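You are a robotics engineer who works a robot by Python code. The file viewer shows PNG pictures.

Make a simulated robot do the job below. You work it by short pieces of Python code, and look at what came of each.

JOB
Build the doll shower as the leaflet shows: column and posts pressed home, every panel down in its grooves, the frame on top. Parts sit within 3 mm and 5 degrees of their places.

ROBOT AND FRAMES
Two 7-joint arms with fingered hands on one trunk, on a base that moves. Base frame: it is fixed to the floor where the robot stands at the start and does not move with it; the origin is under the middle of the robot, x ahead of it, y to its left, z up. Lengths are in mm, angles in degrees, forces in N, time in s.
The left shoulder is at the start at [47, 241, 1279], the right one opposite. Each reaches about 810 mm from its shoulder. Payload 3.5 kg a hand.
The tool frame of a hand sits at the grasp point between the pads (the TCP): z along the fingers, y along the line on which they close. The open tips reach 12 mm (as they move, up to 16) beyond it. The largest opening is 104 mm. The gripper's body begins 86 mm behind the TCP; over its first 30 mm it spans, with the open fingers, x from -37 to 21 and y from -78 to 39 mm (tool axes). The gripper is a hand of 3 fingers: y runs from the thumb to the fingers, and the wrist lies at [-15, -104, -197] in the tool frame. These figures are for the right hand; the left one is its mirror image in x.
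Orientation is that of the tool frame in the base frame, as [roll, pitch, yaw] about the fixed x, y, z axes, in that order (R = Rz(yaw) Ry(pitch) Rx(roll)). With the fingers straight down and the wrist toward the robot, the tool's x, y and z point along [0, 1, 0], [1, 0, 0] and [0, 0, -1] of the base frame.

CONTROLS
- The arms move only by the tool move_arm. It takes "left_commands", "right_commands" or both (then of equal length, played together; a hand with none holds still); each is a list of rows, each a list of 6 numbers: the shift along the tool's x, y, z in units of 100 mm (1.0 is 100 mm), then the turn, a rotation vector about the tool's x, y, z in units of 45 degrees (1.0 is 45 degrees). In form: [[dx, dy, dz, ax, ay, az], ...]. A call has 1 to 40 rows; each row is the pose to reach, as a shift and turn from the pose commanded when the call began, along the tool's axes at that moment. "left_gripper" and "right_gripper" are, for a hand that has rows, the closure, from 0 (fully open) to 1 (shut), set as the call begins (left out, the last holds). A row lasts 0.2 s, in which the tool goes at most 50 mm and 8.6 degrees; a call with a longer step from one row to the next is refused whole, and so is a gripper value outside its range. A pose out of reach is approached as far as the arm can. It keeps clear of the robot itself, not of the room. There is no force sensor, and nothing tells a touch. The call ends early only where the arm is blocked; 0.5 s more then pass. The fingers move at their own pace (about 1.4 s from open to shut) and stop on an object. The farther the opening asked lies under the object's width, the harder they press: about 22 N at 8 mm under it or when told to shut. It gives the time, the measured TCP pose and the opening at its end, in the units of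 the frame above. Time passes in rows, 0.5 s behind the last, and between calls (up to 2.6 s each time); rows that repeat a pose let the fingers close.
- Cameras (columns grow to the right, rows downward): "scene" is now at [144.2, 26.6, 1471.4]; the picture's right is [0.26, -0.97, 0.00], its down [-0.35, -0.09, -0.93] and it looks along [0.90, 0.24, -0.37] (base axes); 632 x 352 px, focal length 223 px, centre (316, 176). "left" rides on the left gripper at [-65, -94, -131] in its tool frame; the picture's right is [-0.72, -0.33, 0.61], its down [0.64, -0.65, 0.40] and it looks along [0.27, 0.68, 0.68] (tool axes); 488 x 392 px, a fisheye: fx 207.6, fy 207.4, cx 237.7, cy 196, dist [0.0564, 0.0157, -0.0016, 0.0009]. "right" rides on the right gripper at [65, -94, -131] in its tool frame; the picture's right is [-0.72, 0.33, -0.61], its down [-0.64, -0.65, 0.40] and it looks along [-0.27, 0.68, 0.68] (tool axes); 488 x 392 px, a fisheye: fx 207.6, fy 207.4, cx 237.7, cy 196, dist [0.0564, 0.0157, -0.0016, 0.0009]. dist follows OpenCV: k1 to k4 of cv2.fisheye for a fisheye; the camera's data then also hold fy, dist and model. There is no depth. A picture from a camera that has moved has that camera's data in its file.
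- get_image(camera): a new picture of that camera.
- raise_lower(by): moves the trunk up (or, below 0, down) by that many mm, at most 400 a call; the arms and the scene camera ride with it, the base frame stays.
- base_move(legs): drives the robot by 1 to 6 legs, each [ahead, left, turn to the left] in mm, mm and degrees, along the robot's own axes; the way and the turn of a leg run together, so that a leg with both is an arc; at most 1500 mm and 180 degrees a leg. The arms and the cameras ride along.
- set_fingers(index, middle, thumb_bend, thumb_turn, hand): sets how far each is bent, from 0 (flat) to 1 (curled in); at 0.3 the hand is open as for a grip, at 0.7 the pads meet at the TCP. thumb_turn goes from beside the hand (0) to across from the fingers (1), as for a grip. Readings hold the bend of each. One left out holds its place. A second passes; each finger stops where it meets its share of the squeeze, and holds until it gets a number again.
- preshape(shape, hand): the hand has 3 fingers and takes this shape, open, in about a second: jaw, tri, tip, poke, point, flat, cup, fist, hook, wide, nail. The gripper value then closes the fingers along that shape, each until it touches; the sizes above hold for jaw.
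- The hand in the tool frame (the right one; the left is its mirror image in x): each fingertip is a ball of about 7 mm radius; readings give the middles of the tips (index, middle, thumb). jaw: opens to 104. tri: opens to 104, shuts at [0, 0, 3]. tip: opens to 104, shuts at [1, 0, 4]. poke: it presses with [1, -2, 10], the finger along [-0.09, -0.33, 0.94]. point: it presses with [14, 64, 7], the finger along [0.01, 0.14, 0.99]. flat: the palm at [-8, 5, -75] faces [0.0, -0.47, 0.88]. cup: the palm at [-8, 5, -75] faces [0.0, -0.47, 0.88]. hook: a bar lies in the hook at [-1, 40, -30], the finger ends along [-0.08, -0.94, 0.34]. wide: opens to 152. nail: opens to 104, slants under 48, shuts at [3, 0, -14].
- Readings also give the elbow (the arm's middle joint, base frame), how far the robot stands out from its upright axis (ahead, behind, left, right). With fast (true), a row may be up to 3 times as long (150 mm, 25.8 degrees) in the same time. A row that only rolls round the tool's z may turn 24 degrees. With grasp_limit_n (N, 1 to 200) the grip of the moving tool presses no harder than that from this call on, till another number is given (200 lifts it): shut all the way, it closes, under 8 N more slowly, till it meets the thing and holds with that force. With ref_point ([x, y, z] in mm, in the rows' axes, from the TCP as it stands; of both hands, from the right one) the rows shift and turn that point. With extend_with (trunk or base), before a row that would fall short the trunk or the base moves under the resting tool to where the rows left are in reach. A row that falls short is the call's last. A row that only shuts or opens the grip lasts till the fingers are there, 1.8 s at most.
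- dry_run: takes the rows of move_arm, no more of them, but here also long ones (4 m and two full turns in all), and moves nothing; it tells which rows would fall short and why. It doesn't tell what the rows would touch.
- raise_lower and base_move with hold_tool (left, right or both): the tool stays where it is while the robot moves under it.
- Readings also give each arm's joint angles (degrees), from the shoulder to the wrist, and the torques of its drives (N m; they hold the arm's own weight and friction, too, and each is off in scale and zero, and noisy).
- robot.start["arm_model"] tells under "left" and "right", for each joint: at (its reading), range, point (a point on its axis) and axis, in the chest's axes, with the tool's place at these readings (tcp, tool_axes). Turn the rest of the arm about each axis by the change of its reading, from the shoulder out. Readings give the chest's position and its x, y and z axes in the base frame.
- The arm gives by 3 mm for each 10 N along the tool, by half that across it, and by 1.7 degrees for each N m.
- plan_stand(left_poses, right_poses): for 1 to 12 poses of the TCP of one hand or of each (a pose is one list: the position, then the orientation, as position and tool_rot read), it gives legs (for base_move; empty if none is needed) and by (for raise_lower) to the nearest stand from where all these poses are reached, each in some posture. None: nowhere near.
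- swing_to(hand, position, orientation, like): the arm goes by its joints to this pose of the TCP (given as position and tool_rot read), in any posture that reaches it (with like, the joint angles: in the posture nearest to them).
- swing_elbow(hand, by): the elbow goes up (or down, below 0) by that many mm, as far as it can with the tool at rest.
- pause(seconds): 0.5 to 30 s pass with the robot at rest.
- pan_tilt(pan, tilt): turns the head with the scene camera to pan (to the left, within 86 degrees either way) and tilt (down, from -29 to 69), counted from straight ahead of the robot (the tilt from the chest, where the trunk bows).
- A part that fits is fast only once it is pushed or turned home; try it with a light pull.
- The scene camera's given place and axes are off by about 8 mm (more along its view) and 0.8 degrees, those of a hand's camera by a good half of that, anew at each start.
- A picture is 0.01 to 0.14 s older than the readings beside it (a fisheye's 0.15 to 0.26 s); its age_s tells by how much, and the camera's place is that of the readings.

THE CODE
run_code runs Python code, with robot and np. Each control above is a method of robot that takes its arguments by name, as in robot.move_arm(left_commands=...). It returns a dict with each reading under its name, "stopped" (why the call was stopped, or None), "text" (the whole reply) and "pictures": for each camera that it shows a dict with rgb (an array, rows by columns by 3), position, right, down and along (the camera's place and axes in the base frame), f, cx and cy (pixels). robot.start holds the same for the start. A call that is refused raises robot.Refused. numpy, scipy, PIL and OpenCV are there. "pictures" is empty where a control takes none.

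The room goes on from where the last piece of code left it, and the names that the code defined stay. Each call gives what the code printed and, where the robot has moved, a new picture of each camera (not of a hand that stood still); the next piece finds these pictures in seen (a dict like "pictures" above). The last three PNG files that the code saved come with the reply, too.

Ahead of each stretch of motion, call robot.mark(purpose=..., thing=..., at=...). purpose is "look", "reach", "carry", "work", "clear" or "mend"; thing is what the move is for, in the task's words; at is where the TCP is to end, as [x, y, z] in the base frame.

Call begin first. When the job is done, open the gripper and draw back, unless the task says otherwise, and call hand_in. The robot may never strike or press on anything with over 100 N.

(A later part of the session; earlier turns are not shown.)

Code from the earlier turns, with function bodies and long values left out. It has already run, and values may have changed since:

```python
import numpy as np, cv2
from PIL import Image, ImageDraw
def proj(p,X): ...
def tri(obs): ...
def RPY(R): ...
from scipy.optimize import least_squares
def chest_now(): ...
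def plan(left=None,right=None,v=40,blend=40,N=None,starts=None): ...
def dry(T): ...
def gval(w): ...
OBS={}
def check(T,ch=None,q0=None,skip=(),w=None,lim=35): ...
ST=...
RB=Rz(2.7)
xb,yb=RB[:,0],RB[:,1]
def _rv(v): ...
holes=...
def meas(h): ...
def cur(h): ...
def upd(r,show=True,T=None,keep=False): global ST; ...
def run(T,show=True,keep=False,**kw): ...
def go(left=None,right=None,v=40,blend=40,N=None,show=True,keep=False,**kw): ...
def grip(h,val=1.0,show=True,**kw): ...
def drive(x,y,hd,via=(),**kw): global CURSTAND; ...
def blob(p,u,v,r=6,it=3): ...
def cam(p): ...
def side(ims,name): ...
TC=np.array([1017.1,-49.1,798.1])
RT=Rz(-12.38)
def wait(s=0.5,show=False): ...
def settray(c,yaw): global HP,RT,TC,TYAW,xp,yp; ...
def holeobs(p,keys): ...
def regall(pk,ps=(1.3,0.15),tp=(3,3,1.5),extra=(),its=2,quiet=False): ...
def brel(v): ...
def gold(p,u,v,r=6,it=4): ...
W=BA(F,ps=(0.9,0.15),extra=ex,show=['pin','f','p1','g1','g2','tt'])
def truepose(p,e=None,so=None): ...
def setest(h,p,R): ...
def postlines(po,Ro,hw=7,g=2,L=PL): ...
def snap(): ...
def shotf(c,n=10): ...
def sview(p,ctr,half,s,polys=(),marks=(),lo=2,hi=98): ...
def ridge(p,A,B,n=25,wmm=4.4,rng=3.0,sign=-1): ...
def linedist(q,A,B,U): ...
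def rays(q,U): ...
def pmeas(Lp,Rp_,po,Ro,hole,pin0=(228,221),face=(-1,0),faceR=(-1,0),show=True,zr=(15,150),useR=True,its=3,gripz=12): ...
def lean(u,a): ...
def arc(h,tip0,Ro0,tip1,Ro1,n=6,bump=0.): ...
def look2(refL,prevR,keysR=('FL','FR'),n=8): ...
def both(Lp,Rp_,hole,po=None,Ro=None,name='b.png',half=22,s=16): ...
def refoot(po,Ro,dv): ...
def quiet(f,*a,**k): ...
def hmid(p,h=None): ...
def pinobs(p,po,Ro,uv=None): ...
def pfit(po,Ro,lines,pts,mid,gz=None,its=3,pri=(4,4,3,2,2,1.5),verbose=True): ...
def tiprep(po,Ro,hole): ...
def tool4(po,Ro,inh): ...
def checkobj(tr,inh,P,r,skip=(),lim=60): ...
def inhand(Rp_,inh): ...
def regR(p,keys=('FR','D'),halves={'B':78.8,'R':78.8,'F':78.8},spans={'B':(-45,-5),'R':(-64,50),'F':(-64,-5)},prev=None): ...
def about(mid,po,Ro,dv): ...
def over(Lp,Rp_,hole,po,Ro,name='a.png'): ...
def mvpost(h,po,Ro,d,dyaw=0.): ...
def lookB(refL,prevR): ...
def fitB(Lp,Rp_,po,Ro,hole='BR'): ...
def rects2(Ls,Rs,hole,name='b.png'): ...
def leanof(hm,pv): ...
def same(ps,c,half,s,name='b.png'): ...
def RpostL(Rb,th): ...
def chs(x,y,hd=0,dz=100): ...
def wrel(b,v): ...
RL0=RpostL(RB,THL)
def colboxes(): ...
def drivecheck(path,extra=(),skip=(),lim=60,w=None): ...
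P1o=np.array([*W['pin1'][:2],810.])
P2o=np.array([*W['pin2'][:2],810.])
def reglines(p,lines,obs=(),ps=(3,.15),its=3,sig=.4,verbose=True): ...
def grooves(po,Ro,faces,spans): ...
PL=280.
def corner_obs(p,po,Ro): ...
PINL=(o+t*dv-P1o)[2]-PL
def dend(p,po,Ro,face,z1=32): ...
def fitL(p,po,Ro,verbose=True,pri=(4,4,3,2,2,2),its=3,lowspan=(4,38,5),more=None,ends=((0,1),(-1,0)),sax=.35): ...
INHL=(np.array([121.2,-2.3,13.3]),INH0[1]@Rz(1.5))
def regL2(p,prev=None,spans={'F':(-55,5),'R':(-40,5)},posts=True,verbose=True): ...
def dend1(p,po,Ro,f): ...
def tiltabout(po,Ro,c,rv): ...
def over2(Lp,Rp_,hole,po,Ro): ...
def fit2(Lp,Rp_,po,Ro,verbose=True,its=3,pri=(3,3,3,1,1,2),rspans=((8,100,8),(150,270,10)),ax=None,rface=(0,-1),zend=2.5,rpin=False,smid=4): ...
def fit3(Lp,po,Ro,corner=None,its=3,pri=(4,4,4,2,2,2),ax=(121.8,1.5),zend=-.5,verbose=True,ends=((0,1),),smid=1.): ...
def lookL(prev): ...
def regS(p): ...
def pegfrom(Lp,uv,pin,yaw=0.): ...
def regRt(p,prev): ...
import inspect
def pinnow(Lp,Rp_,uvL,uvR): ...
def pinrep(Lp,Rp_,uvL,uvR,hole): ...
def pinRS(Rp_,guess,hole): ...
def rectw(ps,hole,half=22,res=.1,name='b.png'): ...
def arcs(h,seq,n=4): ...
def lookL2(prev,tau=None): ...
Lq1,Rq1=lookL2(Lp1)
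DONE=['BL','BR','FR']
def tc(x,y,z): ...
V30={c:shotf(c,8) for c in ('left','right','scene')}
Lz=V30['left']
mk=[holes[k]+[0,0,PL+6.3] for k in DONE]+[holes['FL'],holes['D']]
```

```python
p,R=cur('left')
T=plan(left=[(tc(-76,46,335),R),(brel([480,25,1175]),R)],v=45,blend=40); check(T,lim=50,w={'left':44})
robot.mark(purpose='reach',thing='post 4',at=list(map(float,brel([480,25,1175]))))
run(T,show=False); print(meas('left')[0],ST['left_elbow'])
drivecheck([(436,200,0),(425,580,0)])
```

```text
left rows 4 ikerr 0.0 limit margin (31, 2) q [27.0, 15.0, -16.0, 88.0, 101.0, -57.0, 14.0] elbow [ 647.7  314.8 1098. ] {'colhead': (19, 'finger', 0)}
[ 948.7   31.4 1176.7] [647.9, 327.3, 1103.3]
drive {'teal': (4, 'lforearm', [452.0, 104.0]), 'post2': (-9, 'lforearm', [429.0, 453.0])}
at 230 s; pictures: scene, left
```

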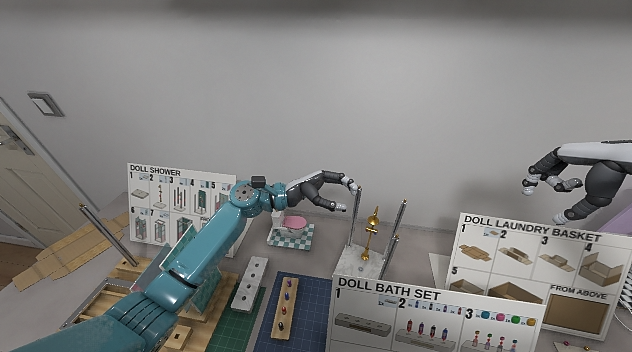

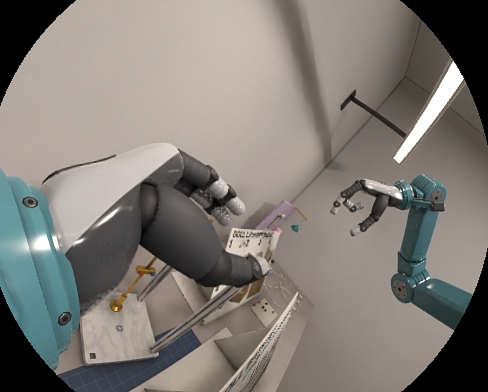

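```python
T=plan(left=[(brel([470,60,1250]),RL0)],v=45); check(T,lim=50,w={'left':44})
robot.mark(purpose='reach',thing='post 4',at=list(map(float,brel([470,60,1250]))))
run(T,show=False); print(meas('left')[0],ST['left_elbow'],ST['left_joint angles'])
drivecheck([(436,200,0),(425,580,0)])
```

```text
left rows 5 ikerr 0.0 limit margin (24, 4) q [22.0, 30.0, -19.0, 120.0, 65.0, -39.0, 69.0] elbow [ 617.2  387.5 1113.9] {}
[ 940.2   66.8 1249.8] [616.3, 386.8, 1114.9] [22.4, 29.4, -19.0, 119.1, 65.2, -39.4, 67.7]
drive {}
at 231 s; pictures: scene, left
```

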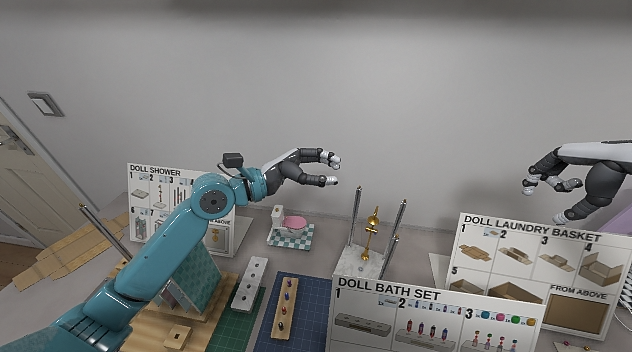

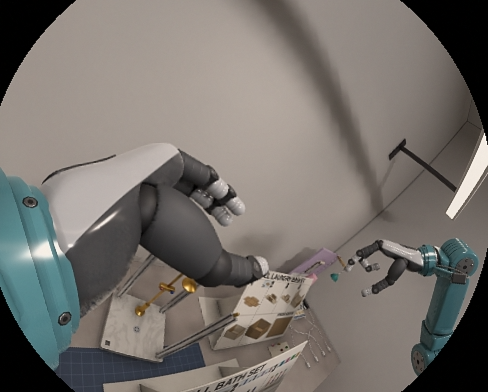

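```python
robot.mark(purpose='reach',thing='post 4',at=list(map(float,wrel([420,580,0],[470,60,1250]))))
r=drive(420,580,0,via=[(440,250,0)])
print(ST['robot x, y, heading'],meas('left')[0],meas('right')[0],chest_now()[0])
V31={c:shotf(c,8) for c in ('left','right','scene')}
```

```text
t 235.2 base [423.2, 589.1, -0.7] chest [436.6, 587.8, 1354.9] trunk [-450.0, 305.0]
  left [896.0, 641.9, 1250.2] [179.9, 86.0, 91.4] w 44.3 q [22.5, 29.3, -19.0, 119.0, 65.5, -39.3, 67.4] el [577.9, 967.7, 1114.3]
  right [870.0, 293.2, 1258.1] [178.7, -5.1, 104.7] w 44.8 q [57.0, 59.8, -25.0, 117.7, 73.2, -91.4, 28.9] el [599.7, 91.1, 1281.6]
[423.2, 589.1, -0.7] [ 896.   641.9 1250.2] [ 870.   293.2 1258.1] [ 436.6  587.8 1354.9]
at 235 s; pictures: scene, right, left
```

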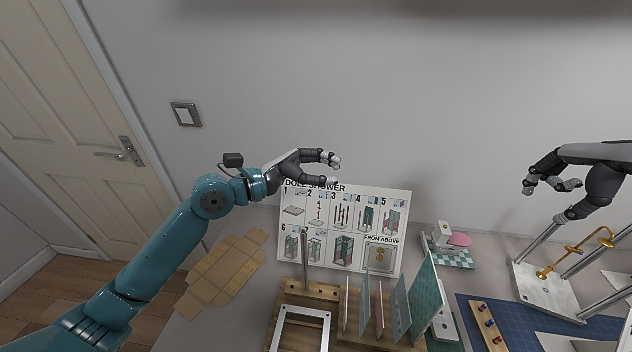

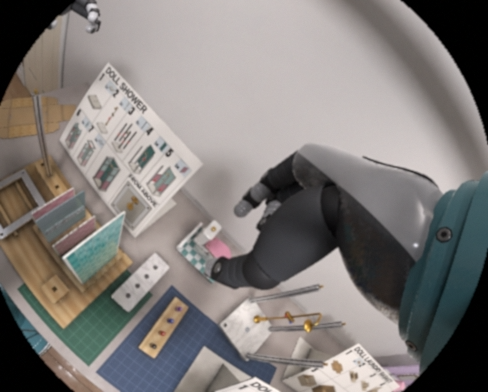

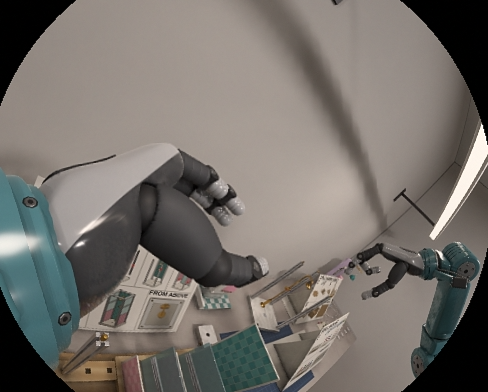

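```python
Lz=V31['left']; Sz=V31['scene']; Rz_=V31['right']
X0=np.array([857.5,696.9,1098.])
o=[]
for p in (Lz,Sz,Rz_):
    uv=proj(cam(p),X0); g_=gold(p,*uv,6); print(np.round(uv,1),np.round(g_[1:3],1)); o.append((cam(p),*g_[1:3]))
print(tri(o),tri(o[:2]))
side([sview(Lz,X0,16,20)[1],sview(Sz,X0,16,20)[1]],'a.png')
side([sview(Lz,[824,500,930],100,4)[1],sview(Sz,[824,500,900],100,4)[1]],'b.png')
```

```text
[108.2 336.4] [103.7 337.2]
[302.7 230.3] [303. 232.]
[36.5 91.6] [35.4 90.5]
(array([ 856.1,  699.1, 1096.6]), [2.1, 3.7, 2.2]) (array([ 859.8,  697.9, 1087.5]), [0.9, 0.9])
at 235 s; pictures: a.png, b.png
```

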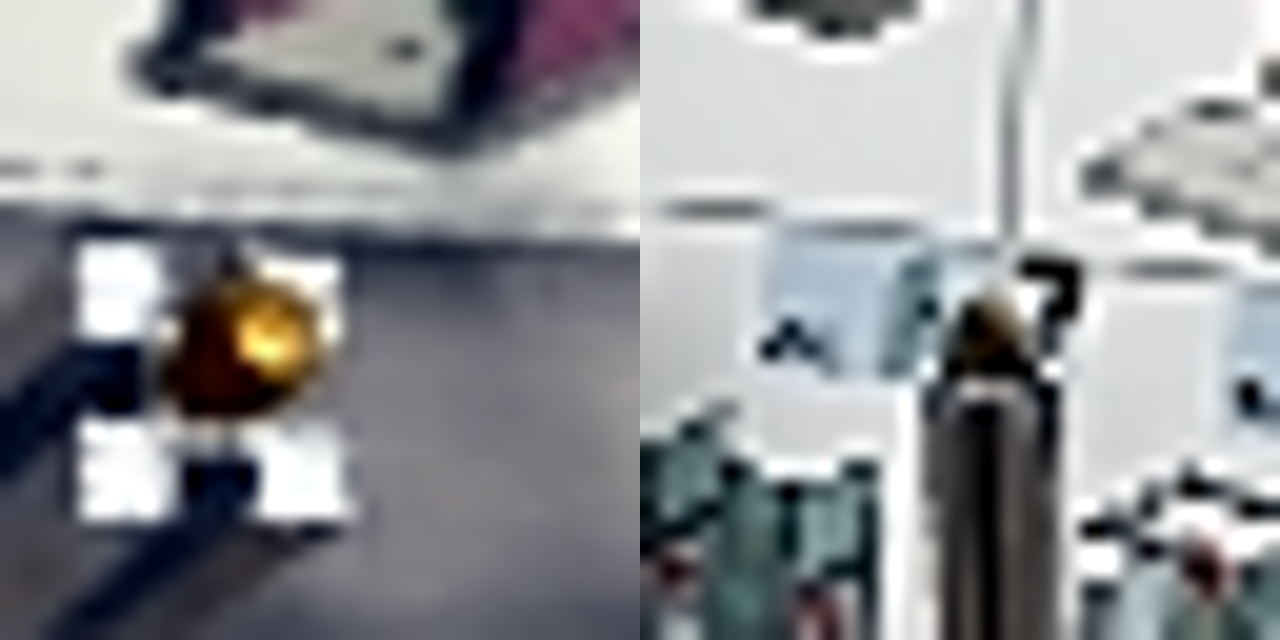

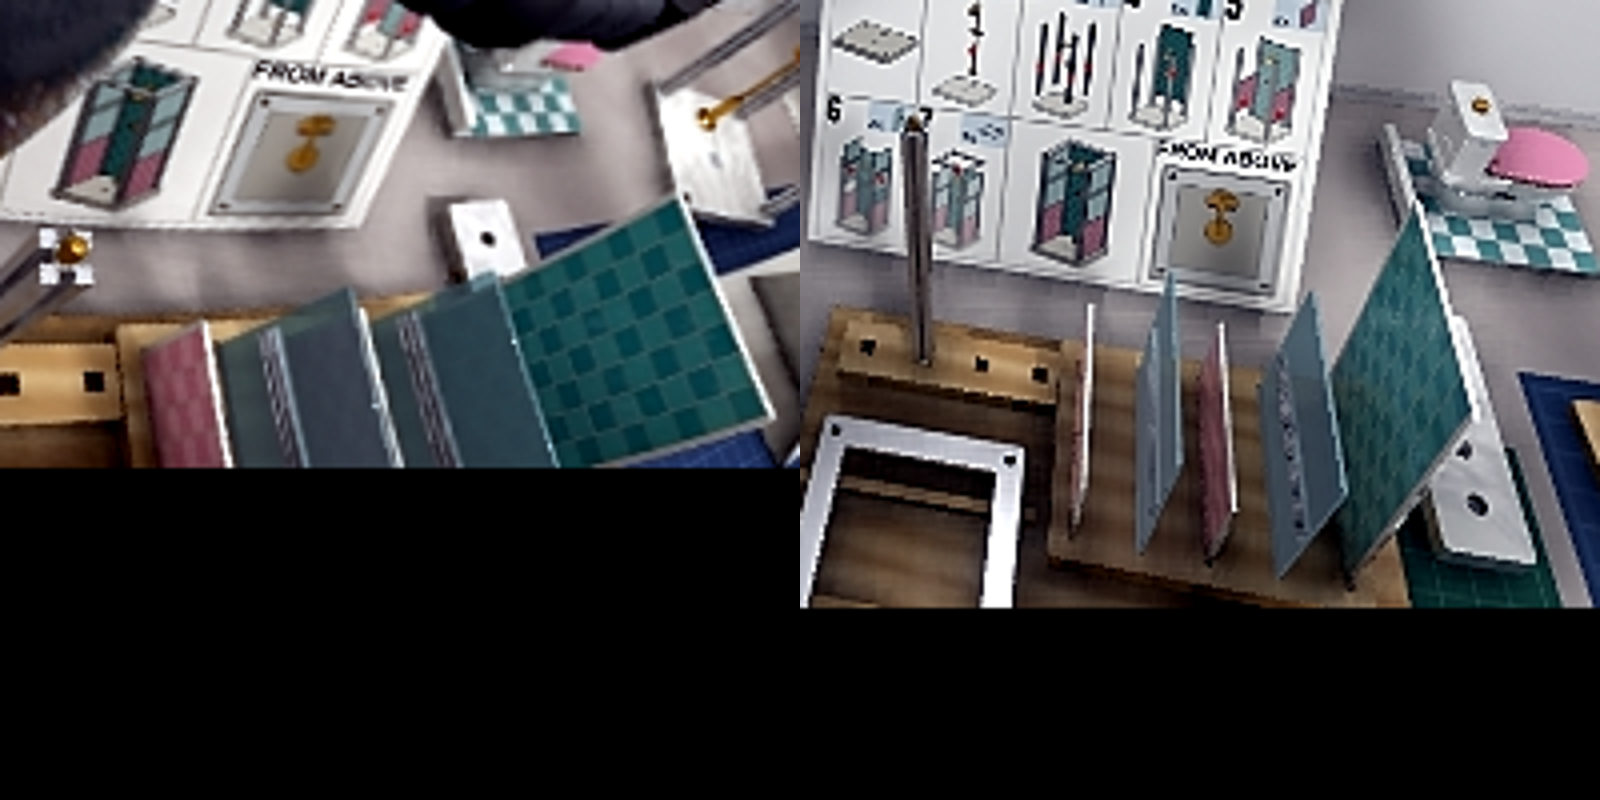

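```python
pre=np.array([857.5,696.9,935])+yb*25+xb*3
T=plan(left=[(pre+[10,40,235],RL0),(pre+[0,18,70],RL0),(pre,RL0)],v=45,blend=50); check(T,lim=45,w={'left':44}); d=dry(T); print(d['text'])
if 'every row' in d['text']:
    robot.mark(purpose='reach',thing='post 4',at=list(map(float,pre)))
    run(T); wait()
    Lg1=shotf('left',8); Rg1=shotf('right',8); Sg1=shotf('scene',8)
```

```text
left rows 12 ikerr 0.0 limit margin (25, 4) q [4.0, 14.0, -4.0, 67.0, 117.0, -54.0, -27.0] elbow [ 497.4  898.5 1061.8] {'post2': (16, 'thumb', 11)}
every row is in reach
left fingertips at the last pose, as now bent (base frame): [[888.0, 718.0, 940.0], [888.0, 719.0, 923.0], [829.0, 717.0, 935.0]]
every row is in reach
left fingertips at the last pose, as now bent (base frame): [[888.0, 718.0, 940.0], [888.0, 719.0, 923.0], [829.0, 717.0, 935.0]]
    left meas-cmd [-0.2  0.6 -2.2] [-0.2, -0.08, 0.1]
t 238.0 base [423.1, 589.5, -0.7] chest [436.5, 587.4, 1354.9] trunk [-450.0, 305.0]
  left [859.1, 722.6, 932.8] [178.9, 86.2, 91.7] w 44.3 q [4.1, 12.7, -1.4, 66.0, 115.5, -55.6, -26.9] el [497.1, 892.6, 1060.3]
  right [869.8, 292.8, 1258.0] [178.7, -5.1, 104.7] w 44.8 q [57.0, 59.8, -25.0, 117.7, 73.2, -91.4, 28.9] el [599.7, 91.1, 1281.6]
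at 239 s; pictures: scene, left
```

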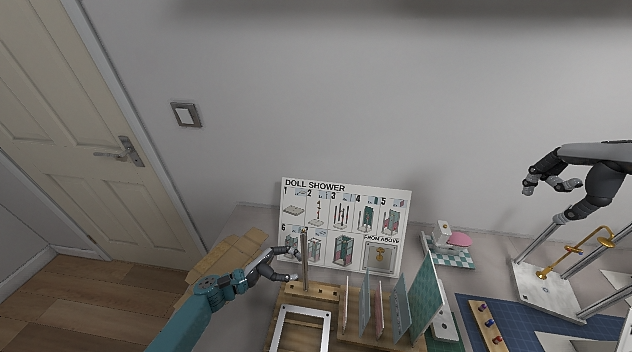

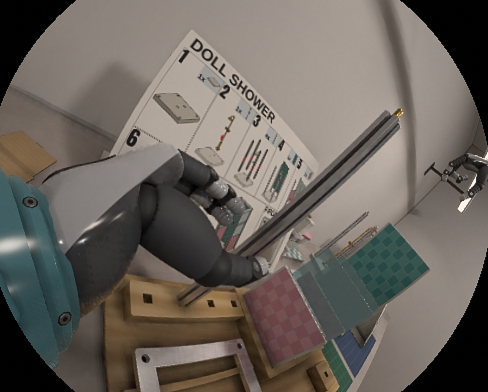

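```python
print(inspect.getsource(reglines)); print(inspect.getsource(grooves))
print({k:np.round(v,1).tolist() for k,v in W.items() if k[0] in 'fp'}); print(P1o,P2o,INHL,PINL)
Lg1.pop('E',None)
obs=[]
for k in ('fBL','fBR'):
    uv=proj(cam(Lg1),W[k]); b=blob(Lg1,*uv,6); print(k,uv,b[1:3]); obs.append((W[k],b))
X=P2o+[0,0,PL+6.3]; g_=gold(Lg1,*proj(cam(Lg1),X),7); print(proj(cam(Lg1),X),g_[1:3])
sview(Lg1,P2o+[0,0,20],80,6,polys=postlines(P2o,RB,L=PL),marks=[W['fBL'],W['fBR'],P1o])[1].save('a.png')
sview(Lg1,P2o+[0,0,220],90,5,polys=postlines(P2o,RB,L=PL),marks=[X])[1].save('b.png')
```

```text
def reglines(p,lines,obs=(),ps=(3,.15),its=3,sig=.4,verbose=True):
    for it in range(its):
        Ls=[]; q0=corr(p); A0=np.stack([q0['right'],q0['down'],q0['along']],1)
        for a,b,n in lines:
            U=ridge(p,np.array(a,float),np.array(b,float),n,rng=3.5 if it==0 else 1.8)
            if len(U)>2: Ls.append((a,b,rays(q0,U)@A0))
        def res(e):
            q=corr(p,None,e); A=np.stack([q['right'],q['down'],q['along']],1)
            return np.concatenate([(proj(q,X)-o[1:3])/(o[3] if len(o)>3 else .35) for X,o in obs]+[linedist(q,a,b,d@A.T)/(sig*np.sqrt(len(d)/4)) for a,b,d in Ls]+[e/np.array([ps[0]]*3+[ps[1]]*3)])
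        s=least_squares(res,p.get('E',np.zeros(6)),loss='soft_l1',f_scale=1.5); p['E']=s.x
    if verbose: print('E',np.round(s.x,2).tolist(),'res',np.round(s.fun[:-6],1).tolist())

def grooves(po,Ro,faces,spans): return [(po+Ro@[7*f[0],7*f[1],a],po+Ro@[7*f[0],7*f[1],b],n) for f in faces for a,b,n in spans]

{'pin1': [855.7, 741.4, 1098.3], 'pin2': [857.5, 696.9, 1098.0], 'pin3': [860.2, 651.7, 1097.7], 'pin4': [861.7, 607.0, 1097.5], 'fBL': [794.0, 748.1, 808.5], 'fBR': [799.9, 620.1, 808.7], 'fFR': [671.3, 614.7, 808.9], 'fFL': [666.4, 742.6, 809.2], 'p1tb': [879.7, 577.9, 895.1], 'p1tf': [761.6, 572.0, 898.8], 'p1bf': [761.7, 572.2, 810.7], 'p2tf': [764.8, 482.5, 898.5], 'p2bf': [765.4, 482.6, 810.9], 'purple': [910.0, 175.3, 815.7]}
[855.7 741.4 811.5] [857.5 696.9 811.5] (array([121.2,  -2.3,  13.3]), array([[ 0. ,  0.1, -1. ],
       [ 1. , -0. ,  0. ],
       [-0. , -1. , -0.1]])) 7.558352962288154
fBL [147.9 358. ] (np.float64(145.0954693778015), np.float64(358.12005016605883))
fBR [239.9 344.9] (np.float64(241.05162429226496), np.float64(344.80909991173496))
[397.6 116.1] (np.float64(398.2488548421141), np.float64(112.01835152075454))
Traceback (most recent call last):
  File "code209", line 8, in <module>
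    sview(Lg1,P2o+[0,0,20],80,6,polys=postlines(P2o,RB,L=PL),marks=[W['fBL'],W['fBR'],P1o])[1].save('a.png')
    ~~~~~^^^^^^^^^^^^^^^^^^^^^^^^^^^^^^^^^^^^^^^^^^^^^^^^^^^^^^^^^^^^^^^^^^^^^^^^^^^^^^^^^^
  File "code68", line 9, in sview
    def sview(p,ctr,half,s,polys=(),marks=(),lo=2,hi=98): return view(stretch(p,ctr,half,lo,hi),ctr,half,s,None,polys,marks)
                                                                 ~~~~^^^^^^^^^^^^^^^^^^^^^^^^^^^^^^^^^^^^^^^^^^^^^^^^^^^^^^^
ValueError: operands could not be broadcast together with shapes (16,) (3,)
at 239 s; pictures: none, as the robot has not moved
```

```python
pl_=postlines(P2o,RB,L=PL); print(type(pl_),len(pl_),np.shape(pl_[0]) if len(pl_) else None)
def ov(p,ctr,half,s,lines=(),marks=(),lo=2,hi=98,hy=None):
    q=cam(p); c=np.array(proj(q,np.array(ctr,float)) if len(ctr)==3 else ctr,float); hy=hy or half
    x0,y0=int(round(c[0]-half)),int(round(c[1]-hy)); A=np.asarray(p.get('f32',p['rgb']),np.float32)
    M=np.array([[1/s,0,x0-0.5+0.5/s],[0,1/s,y0-0.5+0.5/s]]); B=cv2.warpAffine(A,M,(int(2*half*s),int(2*hy*s)),flags=cv2.INTER_CUBIC|cv2.WARP_INVERSE_MAP)
    v=B[B.sum(2)>1]; a,b=np.percentile(v,lo),np.percentile(v,hi); im=Image.fromarray(np.clip((B-a)/(b-a)*255,0,255).astype(np.uint8)); D=ImageDraw.Draw(im)
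    f=lambda X:(lambda uv:((uv[0]-x0+.5)*s-.5,(uv[1]-y0+.5)*s-.5))(proj(q,np.array(X,float)))
    for L_ in lines:
        col=(255,0,0)
        if isinstance(L_,tuple) and len(L_)==2 and isinstance(L_[1],str): L_,col=L_
        L_=np.array(L_,float); pts=[f(L_[i]*(1-t)+L_[i+1]*t) for i in range(len(L_)-1) for t in np.linspace(0,1,9)]; D.line(pts,fill=col,width=1)
    for X in marks:
        x,y=f(X); D.line([(x-5,y),(x+5,y)],fill=(0,255,0)); D.line([(x,y-5),(x,y+5)],fill=(0,255,0))
    im.info['o']=(x0,y0,s); return im
def px(im,x,y): x0,y0,s=im.info['o']; return (x+.5)/s-.5+x0,(y+.5)/s-.5+y0
def postL(po,Ro,L=None):
    L=L or PL; c=[(7,7),(-7,7),(-7,-7),(7,-7)]
    return [[po+Ro@[x,y,0],po+Ro@[x,y,L]] for x,y in c if (x,y)!=(7,-7)]+[[po+Ro@[x,y,z] for x,y in c+c[:1]] for z in (0,L)]
Lg1.pop('E',None)
obs=[(W[k],blob(Lg1,*proj(cam(Lg1),W[k]),6)[:3]+(1.0,)) for k in ('fBL','fBR')]+[(P2o+[0,0,PL+PINL],g_[:3]+(.6,)),(P1o,blob(Lg1,*proj(cam(Lg1),P1o),6)[:3]+(.6,))]
reglines(Lg1,grooves(P2o,RB,[(-1,0),(0,1)],[(5,40,5),(140,270,12)]),obs)
side([ov(Lg1,P2o+[0,0,10],70,6,postL(P2o,RB),[W['fBL'],W['fBR'],P1o]),ov(Lg1,P2o+[0,0,220],70,6,postL(P2o,RB),[P2o+[0,0,PL+PINL]])],'a.png')
print(truepose(Lg1)[0],meas('left')[0],RPY(truepose(Lg1)[1]))
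```

```text
<class 'list'> 6 (21, 3)
E [1.57, 1.27, 2.36, -0.0, 0.01, 0.04] res [0.2, 0.3, -2.2, 0.5, 0.7, 0.5, 0.7, -0.3, 0.1, 0.1, 0.1, 0.1, -0.2, 0.3, 0.4, -0.1, -0.1, 0.1, 0.1, 0.2, 0.1, 0.1, 0.1, 0.2, 0.1, -0.5, 0.1, -0.2, 0.0, 0.3, -0.3, 0.1, -0.2, -0.1, -0.1, -0.1, 0.1, -0.1, -0.1, 0.0, 0.0, 0.4]
[859.5 719.6 932.4] [859.1 722.6 932.9] [180.   86.1  92.7]
at 239 s; pictures: a.png
```

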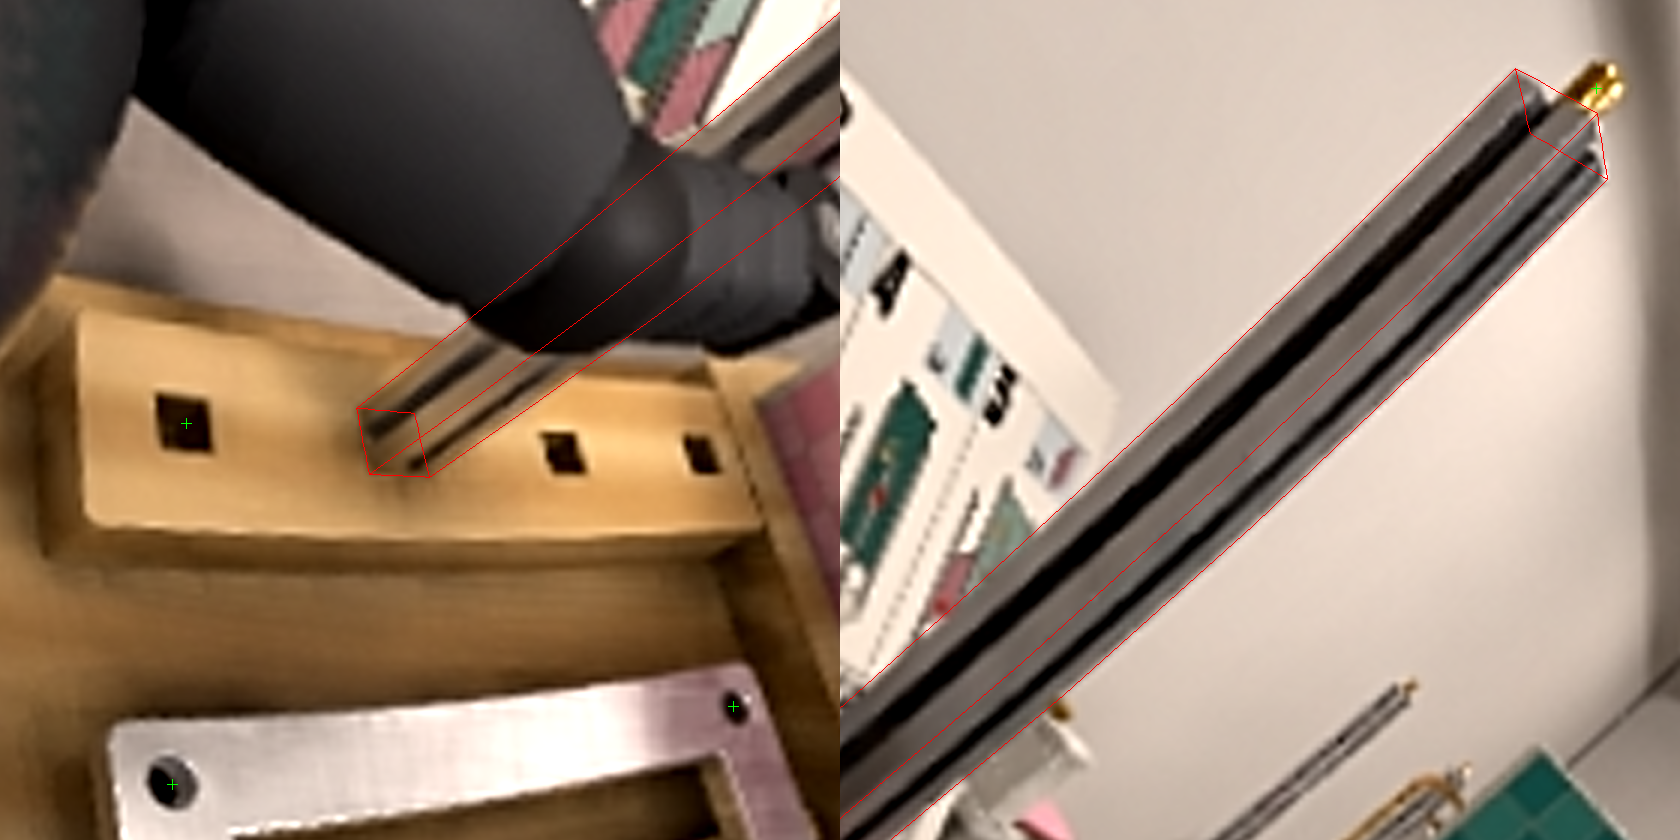

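```python
setest('left',*truepose(Lg1))
pg2=P2o+[0,0,123]-RL0@[0,-2.8,3.7]
robot.mark(purpose='reach',thing='post 4',at=list(map(float,pg2)))
go(left=[(pg2,RL0)],N=3,keep=True,show=False)
grip('left',1.0,show=False,grasp_limit_n=10); print(ST['left_gripper_width'],ST['left_fingertips'])
upd(robot.set_fingers(thumb_turn=1.0,hand='left'),False,None,True); print(ST['left_gripper_width'],ST['left_fingertips'])
Lg2=shotf('left',8); Lg2['E']=Lg1['E'].copy()
obs=[(W[k],blob(Lg2,*proj(cam(Lg2),W[k]),6)[:3]+(1.0,)) for k in ('fBL','fBR')]+[(P1o,blob(Lg2,*proj(cam(Lg2),P1o),6)[:3]+(.6,))]
X=P2o+[0,0,PL+PINL]; obs.append((X,gold(Lg2,*proj(cam(Lg2),X),7)[:3]+(1.5,)))
reglines(Lg2,grooves(P2o,RB,[(-1,0),(0,1)],[(5,50,5)]),obs)
pt,Rt_=truepose(Lg2); print(pt,pg2,Rt_.T@(P2o+[0,0,pt[2]-P2o[2]]-pt),obs[-1][1][1:3])
side([ov(Lg2,P2o+[0,0,40],70,6,postL(P2o,RB),[W['fBL'],W['fBR'],P1o]),ov(Lg2,P2o+[0,0,200],90,5,postL(P2o,RB),[X])],'a.png')
```

```text
10.1 [[-5.6, 10.4, 3.5], [11.6, 10.5, 4.0], [0.0, -15.9, 2.8]]
9.7 [[-6.5, 11.0, 2.8], [11.6, 10.5, 4.0], [-0.6, -12.8, 2.6]]
E [2.41, 1.2, 2.31, 0.05, 0.01, 0.14] res [-0.3, 0.3, -0.3, -0.3, 0.1, -0.3, 1.1, 1.1, 1.9, 0.2, 0.2, 0.2, 0.4, -0.6, -0.4, -0.1, -0.6, -0.4]
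[859.3 699.6 938. ] [860.1 700.8 934.8] [-0.2 -1.9  2.6] (np.float64(391.346371062002), np.float64(95.40663780568977))
at 242 s; pictures: scene, left, a.png
```

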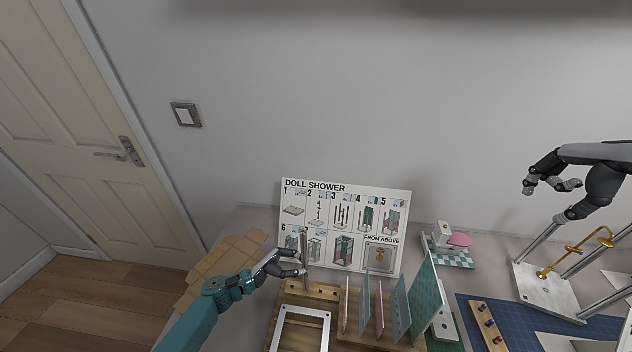

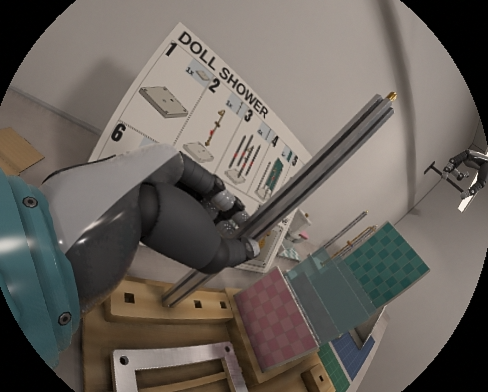

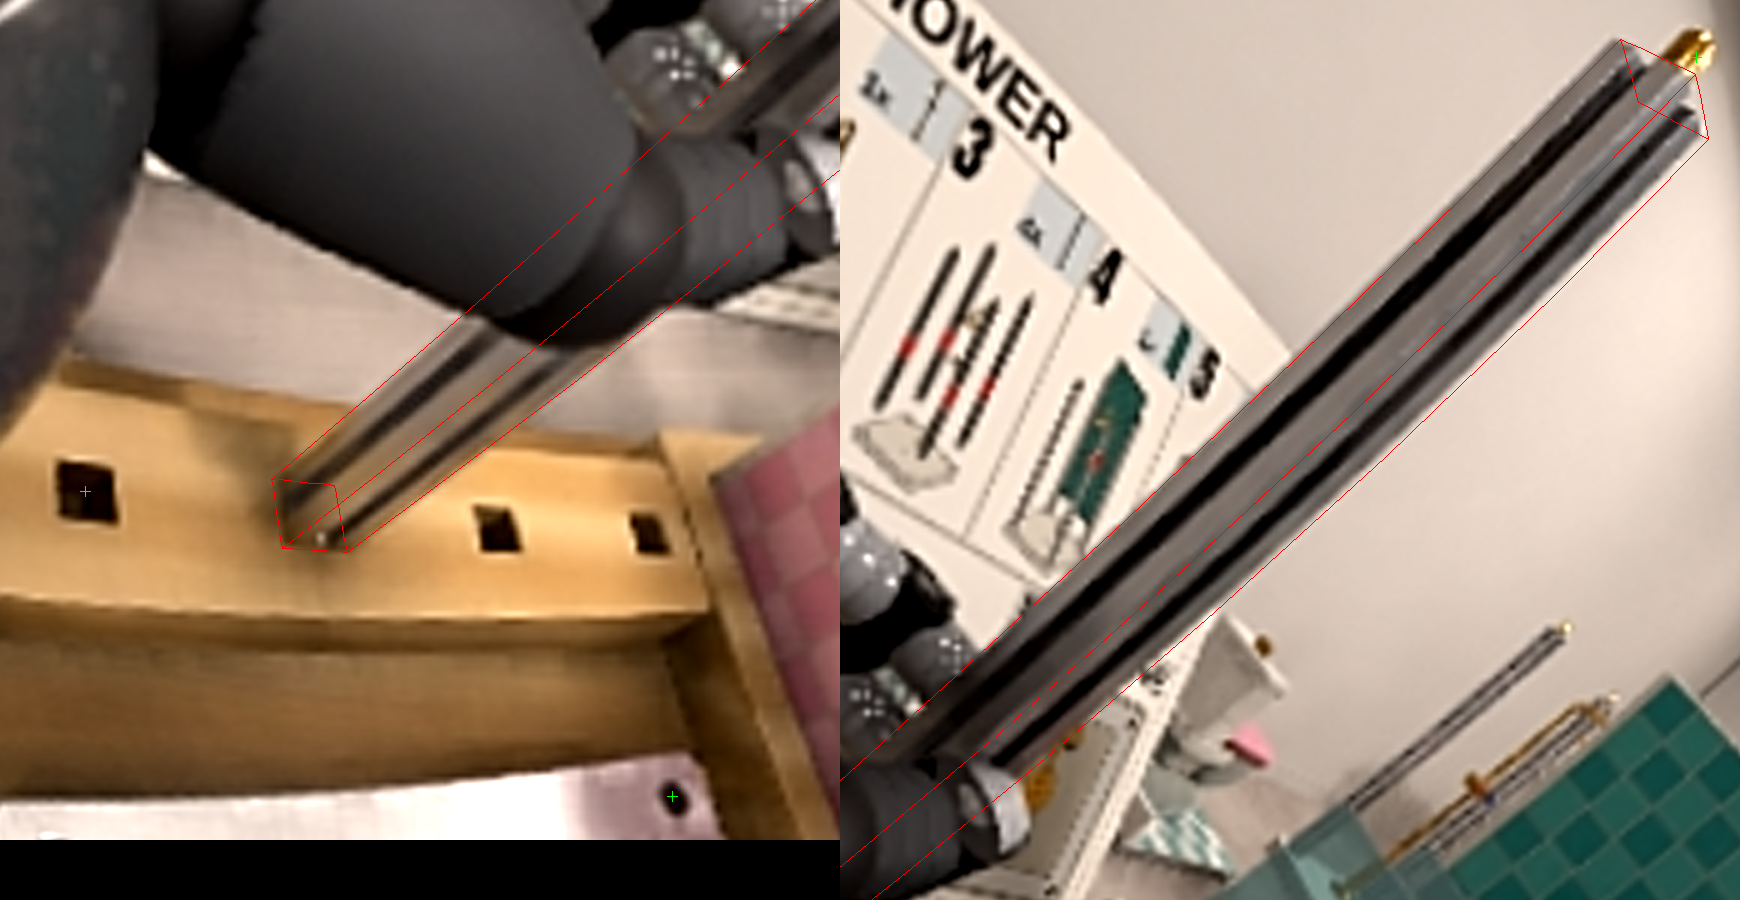

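```python
INH4=(Rt_.T@(P2o-pt),Rt_.T@RB); print(INH4[0])
OBS.pop('post2',None)
p,R=cur('left')
robot.mark(purpose='carry',thing='post 4',at=list(map(float,brel([470,60,1255]))))
go(left=[(p+[0,0,20],R)],N=3,keep=True,show=False)
T=plan(left=[(p+[5,0,150],R),(brel([470,70,1255]),RL0)],v=45,blend=50); check(T,lim=45,w={'left':10}); run(T,show=False)
print(meas('left')[0],ST['left_elbow'],ST['left_gripper_width'],ST['left_fingertips'],ST['left_joint angles'])
Lg3=shotf('left',6); print(gold(Lg3,391,95,8)[1:3])
H=holes['FL']
for by in (-30,0,30):
    ch=chs(467+18,by,0,-25)
    for ln in ((0,0),):
        Ro_=RT
        Tt=plan(left=[tool4(H+[0,0,13],lean((1,1),8)@RT,INH4),tool4(H+[0,0,-10],RT,INH4)],N=6,starts={'left':tool4(H+[0,0,60],RT,INH4)})
        print(by,end=' '); check(Tt,ch=ch,q0={'left':np.array([34,24,-44,71,139,-44,-21.])},lim=50,w={'left':10})
```

```text
[126.1  -2.1  11.3]
left rows 10 ikerr 0.0 limit margin (23, 4) q [21.0, 29.0, -16.0, 121.0, 65.0, -41.0, 68.0] elbow [ 572.1  966.1 1109.8] {}
[ 893.2  655.8 1257.9] [569.5, 970.0, 1111.2] 9.7 [[-6.5, 11.0, 2.8], [11.6, 10.5, 4.0], [-0.8, -13.6, 3.9]] [21.2, 29.6, -15.7, 120.9, 65.6, -41.6, 68.2]
(np.float64(386.8984470969509), np.float64(91.64773003185518))
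-30 left rows 6 ikerr 0.0 limit margin (24, 5) q [31.0, 25.0, -40.0, 63.0, 138.0, -47.0, -22.0] elbow [ 665.   322.8 1012.2] {'bottles': (30, 'wrist', 5), 'teal': (17, 'forearm', 0)}
0 left rows 6 ikerr 0.0 limit margin (25, 5) q [32.0, 23.0, -42.0, 64.0, 138.0, -44.0, -22.0] elbow [ 669.6  340.4 1009.6] {'bottles': (30, 'wrist', 5), 'teal': (4, 'forearm', 0)}
30 left rows 6 ikerr 0.0 limit margin (25, 5) q [33.0, 20.0, -44.0, 64.0, 137.0, -40.0, -22.0] elbow [ 674.8  355.7 1007.3] {'bottles': (30, 'wrist', 5), 'teal': (-8, 'forearm', 0), 'glass2': (44, 'forearm', 0)}
at 246 s; pictures: scene, left
```

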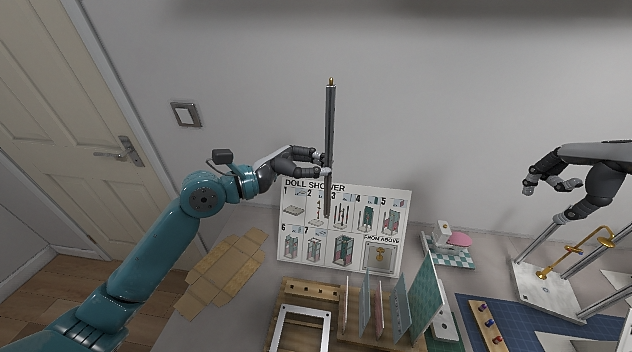

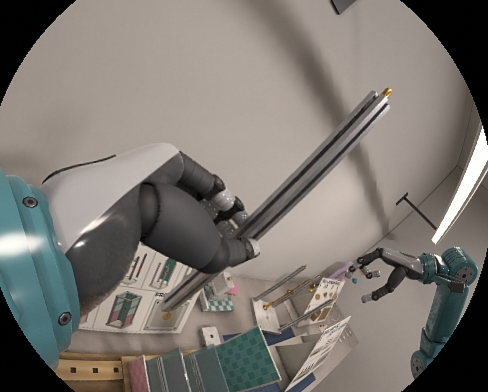

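```python
for by,hd in ((-60,0),(-90,0),(-120,0),(-40,-6)):
  for q0_ in ([34,24,-44,71,139,-44,-21.],[15,15,-10,70,110,-55,-10.]):
    ch=chs(469+18,by,hd,-25)
    Tt=plan(left=[tool4(H+[0,0,13],lean((1,1),8)@RT,INH4),tool4(H+[0,0,-10],RT,INH4)],N=6,starts={'left':tool4(H+[0,0,60],RT,INH4)})
    print(by,hd,end=' '); check(Tt,ch=ch,q0={'left':np.array(q0_)},lim=60,w={'left':10})
print([ (j['range']) for j in robot.start['arm_model']['left']['joints']] if 'joints' in robot.start['arm_model']['left'] else robot.start['arm_model']['left'].keys())
```

```text
-60 0 left rows 6 ikerr 0.0 limit margin (24, 5) q [30.0, 28.0, -37.0, 63.0, 138.0, -51.0, -22.0] elbow [ 661.5  304.7 1014.9] {'toilet': (54, 'palm', 3), 'bottles': (30, 'wrist', 5), 'shelf': (51, 'wrist', 5), 'teal': (31, 'forearm', 0), 'colhead': (54, 'finger', 0)}
-60 0 left rows 6 ikerr 0.0 limit margin (39, 2) q [24.0, 16.0, -12.0, 63.0, 111.0, -63.0, -12.0] elbow [647.1 257.  988.5] {'toilet': (54, 'palm', 3), 'bottles': (30, 'wrist', 5), 'shelf': (51, 'wrist', 5), 'colhead': (54, 'finger', 0)}
-90 0 left rows 6 ikerr 0.0 limit margin (24, 5) q [30.0, 29.0, -34.0, 60.0, 138.0, -55.0, -22.0] elbow [ 659.5  283.8 1018.6] {'toilet': (54, 'palm', 3), 'bottles': (30, 'wrist', 5), 'shelf': (51, 'wrist', 5), 'teal': (46, 'forearm', 0), 'colhead': (54, 'finger', 0)}
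-90 0 left rows 6 ikerr 0.0 limit margin (41, 2) q [25.0, 18.0, -11.0, 60.0, 113.0, -66.0, -13.0] elbow [648.7 239.9 993.3] {'toilet': (54, 'palm', 3), 'bottles': (30, 'wrist', 5), 'shelf': (51, 'wrist', 5), 'colhead': (54, 'finger', 0)}
-120 0 left rows 6 ikerr 0.0 limit margin (23, 5) q [30.0, 31.0, -32.0, 57.0, 138.0, -60.0, -22.0] elbow [ 659.4  261.3 1023. ] {'toilet': (54, 'palm', 3), 'bottles': (30, 'wrist', 5), 'shelf': (51, 'wrist', 5), 'colhead': (54, 'finger', 0)}
-120 0 left rows 6 ikerr 0.0 limit margin (44, 2) q [26.0, 21.0, -9.0, 57.0, 114.0, -70.0, -15.0] elbow [651.9 222.  999.3] {'toilet': (54, 'palm', 3), 'bottles': (30, 'wrist', 5), 'shelf': (51, 'wrist', 5), 'colhead': (54, 'finger', 0)}
-40 -6 left rows 6 ikerr 0.0 limit margin (24, 5) q [22.0, 31.0, -31.0, 71.0, 138.0, -46.0, -21.0] elbow [ 665.3  328.6 1008.5] {'toilet': (54, 'palm', 3), 'bottles': (30, 'wrist', 5), 'shelf': (51, 'wrist', 5), 'teal': (12, 'forearm', 0), 'colhead': (54, 'finger', 0)}
-40 -6 left rows 6 ikerr 0.0 limit margin (41, 2) q [17.0, 18.0, -8.0, 71.0, 111.0, -58.0, -10.0] elbow [646.  277.4 979.4] {'toilet': (54, 'palm', 3), 'bottles': (30, 'wrist', 5), 'shelf': (51, 'wrist', 5), 'colhead': (54, 'finger', 0)}
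dict_keys(['at', 'range', 'point', 'axis', 'slides', 'tcp', 'tool_axes'])
at 246 s; pictures: none, as the robot has not moved
```

```python
pm_,Rm_=meas('left'); ex_=[(pm_+Rm_@(INH4[0]+INH4[1]@np.array([0,0,z_])),10,'post') for z_ in np.linspace(-11,290,12)]
drivecheck([(440,200,0),(467,-45,0)],extra=ex_)
robot.mark(purpose='carry',thing='post 4',at=list(map(float,wrel([467,-45,0],[470,70,1255]))))
r=drive(467,-45,0,via=[(440,200,0)])
wait()
V32={c:shotf(c,8) for c in ('left','right','scene')}; print(gold(V32['left'],387,92,8)[1:3])
```

```text
drive {'teal': (43, 'post', [434.0, 330.0])}
t 250.0 base [471.5, -54.1, -0.2] chest [481.9, -53.9, 1355.7] trunk [-449.0, 305.0]
  left [939.5, 17.8, 1256.2] [179.2, 86.1, 92.3] w 9.7 q [21.1, 29.7, -15.6, 120.9, 65.7, -41.5, 68.0] el [618.3, 326.6, 1112.5]
  right [916.5, -345.8, 1255.9] [178.8, -5.2, 104.9] w 44.8 q [57.0, 59.8, -25.0, 117.7, 73.3, -91.4, 28.9] el [648.8, -549.3, 1282.7]
(np.float64(386.74961695166786), np.float64(91.6543524503078))
at 251 s; pictures: scene, right, left
```

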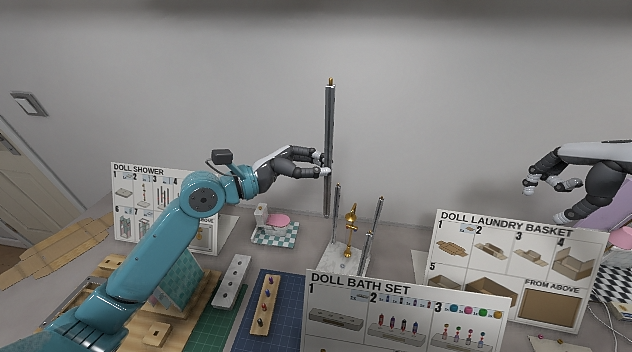

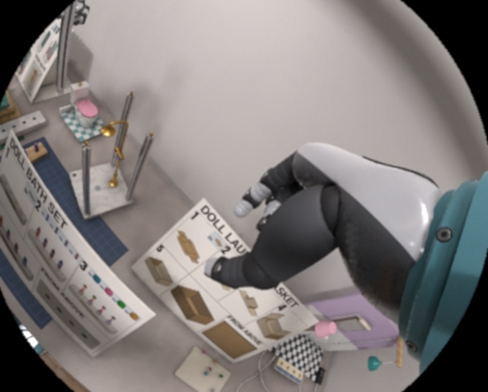

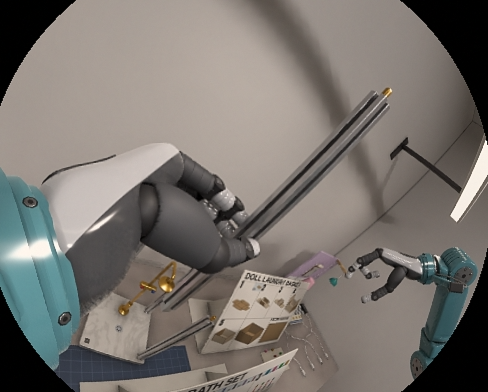

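```python
def featfit(Lp,inh,ref=None,pri=(.7,.7,.7,3,3,3),verbose=True):
    # in-hand pose from the hand's own camera; ref=(picture,inh) cancels the bias of the features
    def meas_(p,inh):
        pt,Rt_=truepose(p); po,Ro=pt+Rt_@inh[0],Rt_@inh[1]; q=cam(p); out=[]
        for f in ((-1,0),(0,1)):
            for a,b,n in ((8,50,8),(150,270,12)):
                A,B=po+Ro@[7*f[0],7*f[1],a],po+Ro@[7*f[0],7*f[1],b]; U=ridge(p,A,B,n,rng=3.0)
                out.append((f,a,b,rays(q,U) if len(U)>2 else None))
        return out,np.array(gold(p,*proj(q,po+Ro@[0,0,PL+PINL]),7)[1:3])
    def resid(p,inh,m):
        pt,Rt_=truepose(p); po,Ro=pt+Rt_@inh[0],Rt_@inh[1]; q=cam(p); r=[]
        for f,a,b,d in m[0]:
            r.append(np.median(linedist(q,po+Ro@[7*f[0],7*f[1],a],po+Ro@[7*f[0],7*f[1],b],d)) if d is not None else np.nan)
        return np.concatenate([r,proj(q,po+Ro@[0,0,PL+PINL])-m[1]])
    r0=resid(ref[0],ref[1],meas_(*ref)) if ref else 0
    cur_=inh; g=np.array([0,0,inh[0][0]])
    def mk(x):
        Rn=inh[1]@_rv(np.radians(x[3:])); return inh[0]+inh[1]@(g+x[:3])-Rn@g,Rn
    x=np.zeros(6)
    for it in range(3):
        m=meas_(Lp,mk(x))
        s=least_squares(lambda x:np.concatenate([np.nan_to_num(resid(Lp,mk(x),m)-r0)/.25,x/np.array(pri)]),x); x=s.x
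    if verbose: print('x',np.round(x,2).tolist(),'res',np.round(s.fun[:6],1).tolist(),'ref',np.round(r0,1).tolist())
    return mk(x)
Lz=V32['left']
INH4b=featfit(Lz,INH4,(Lg2,INH4))
print(INH4b[0],INH4b[0]+INH4b[1]@[0,0,-11],INH4[0]+INH4[1]@[0,0,-11])
po,Ro=inhand(Lz,INH4b)
side([ov(Lz,po+Ro@[0,0,10],35,10,postL(po,Ro)),ov(V32['scene'],po+Ro@[0,0,140],30,5,postL(po,Ro),hy=75)],'a.png')
```

```text
x [1.07, 0.61, 0.22, -1.75, 0.58, -1.16] res [-0.3, -1.8, 0.5, 0.9, -0.3, -0.1] ref [0.1, -1.1, -0.1, -1.5, 1.6, 1.7]
[125.6  -2.4  14.6] [136.5  -2.5  15.6] [137.   -2.1  12.1]
at 251 s; pictures: a.png
```

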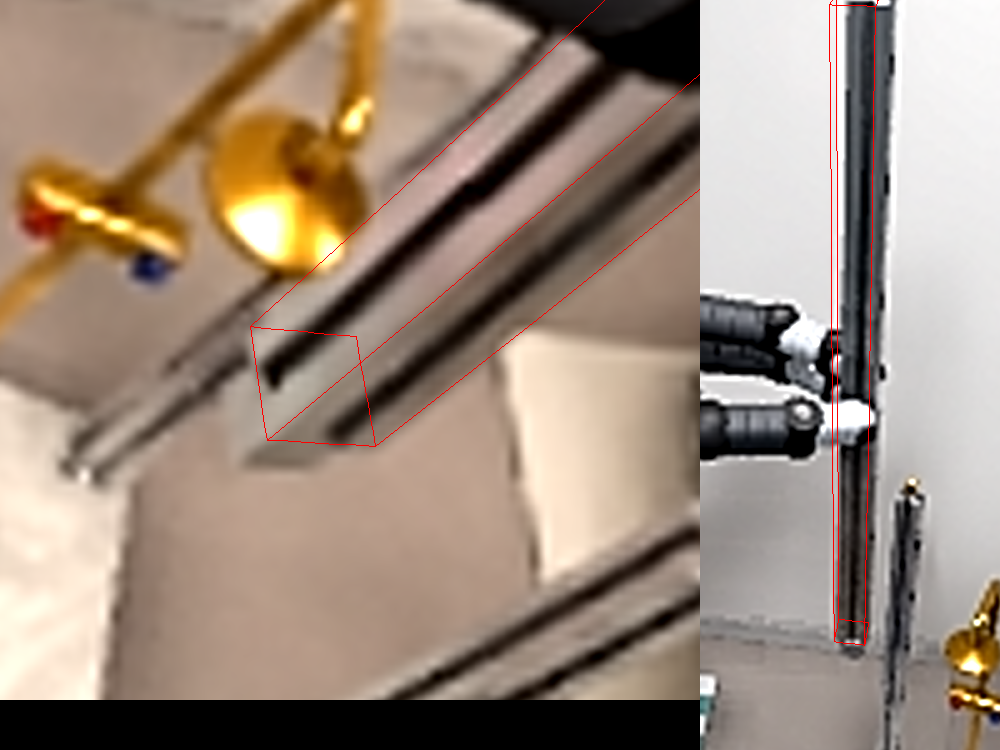

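```python
RoL=lean((7,6),8.5)@RT
def tooltip(tip,Ro,inh): return tool4(tip+Ro@[0,0,11],Ro,inh)
tgt=tooltip(H+[0,0,140],RoL,INH4b)
T=plan(left=[tgt],v=45); check(T,lim=50,w={'left':10}); checkobj(T['left'] if isinstance(T,dict) else T,INH4b,[(0,0,z_) for z_ in np.linspace(-11,290,12)],10)
d=dry(T); print(d['text'][:60])
robot.mark(purpose='carry',thing='post 4',at=list(map(float,tgt[0]-[0,0,100])))
run(T,show=False); print(meas('left')[0],ST['left_elbow'],ST['left_joint angles'])
```

```text
left rows 7 ikerr 0.0 limit margin (25, 4) q [28.0, 20.0, -17.0, 66.0, 112.0, -58.0, 4.0] elbow [ 652.5  279.7 1108.8] {}
object {'colhead': (46, 3)}
every row is in reach
left fingertips at the last pose, as now bent (base frame): [[1001.0, 40.0, 1080.0], [999.0, 40.0, 1063.0], [977.0, 45.0, 1077.0]]
every row is in reach
left fingertips at the last pose, as n
[ 990.    45.9 1073.7] [650.4, 277.8, 1108.8] [27.4, 19.2, -15.6, 66.7, 110.5, -59.2, 4.6]
at 252 s; pictures: scene, left
```

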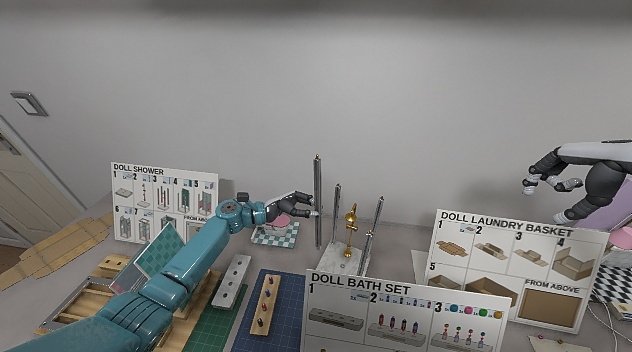

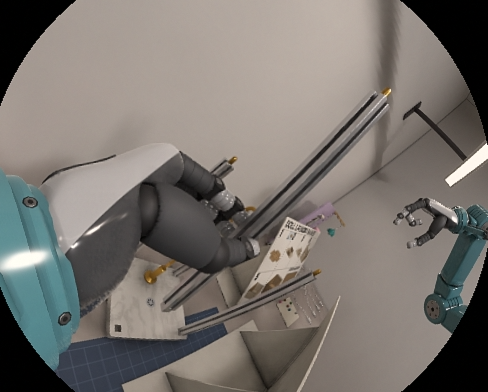

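```python
upd(robot.raise_lower(by=-100),False); print(meas('left')[0],ST['left_elbow'],ST['left_joint angles'])
wait()
La=shotf('left',8); Ra=shotf('right',8); Sa=shotf('scene',8)
mk=[holes[k]+[0,0,PL+6.3] for k in DONE]+[holes['FL'],holes['D']]
po,Ro=inhand(La,INH4b)
side([ov(La,TC+RT@[-30,20,10],70,6,postL(po,Ro),mk),ov(Ra,TC+[0,0,160],70,6,postL(po,Ro),mk)],'a.png')
```

```text
[989.4  46.  974.7] [651.1, 252.2, 984.2] [25.1, 13.1, -3.9, 73.3, 98.1, -65.4, 9.4]
at 255 s; pictures: scene, right, left, a.png
```

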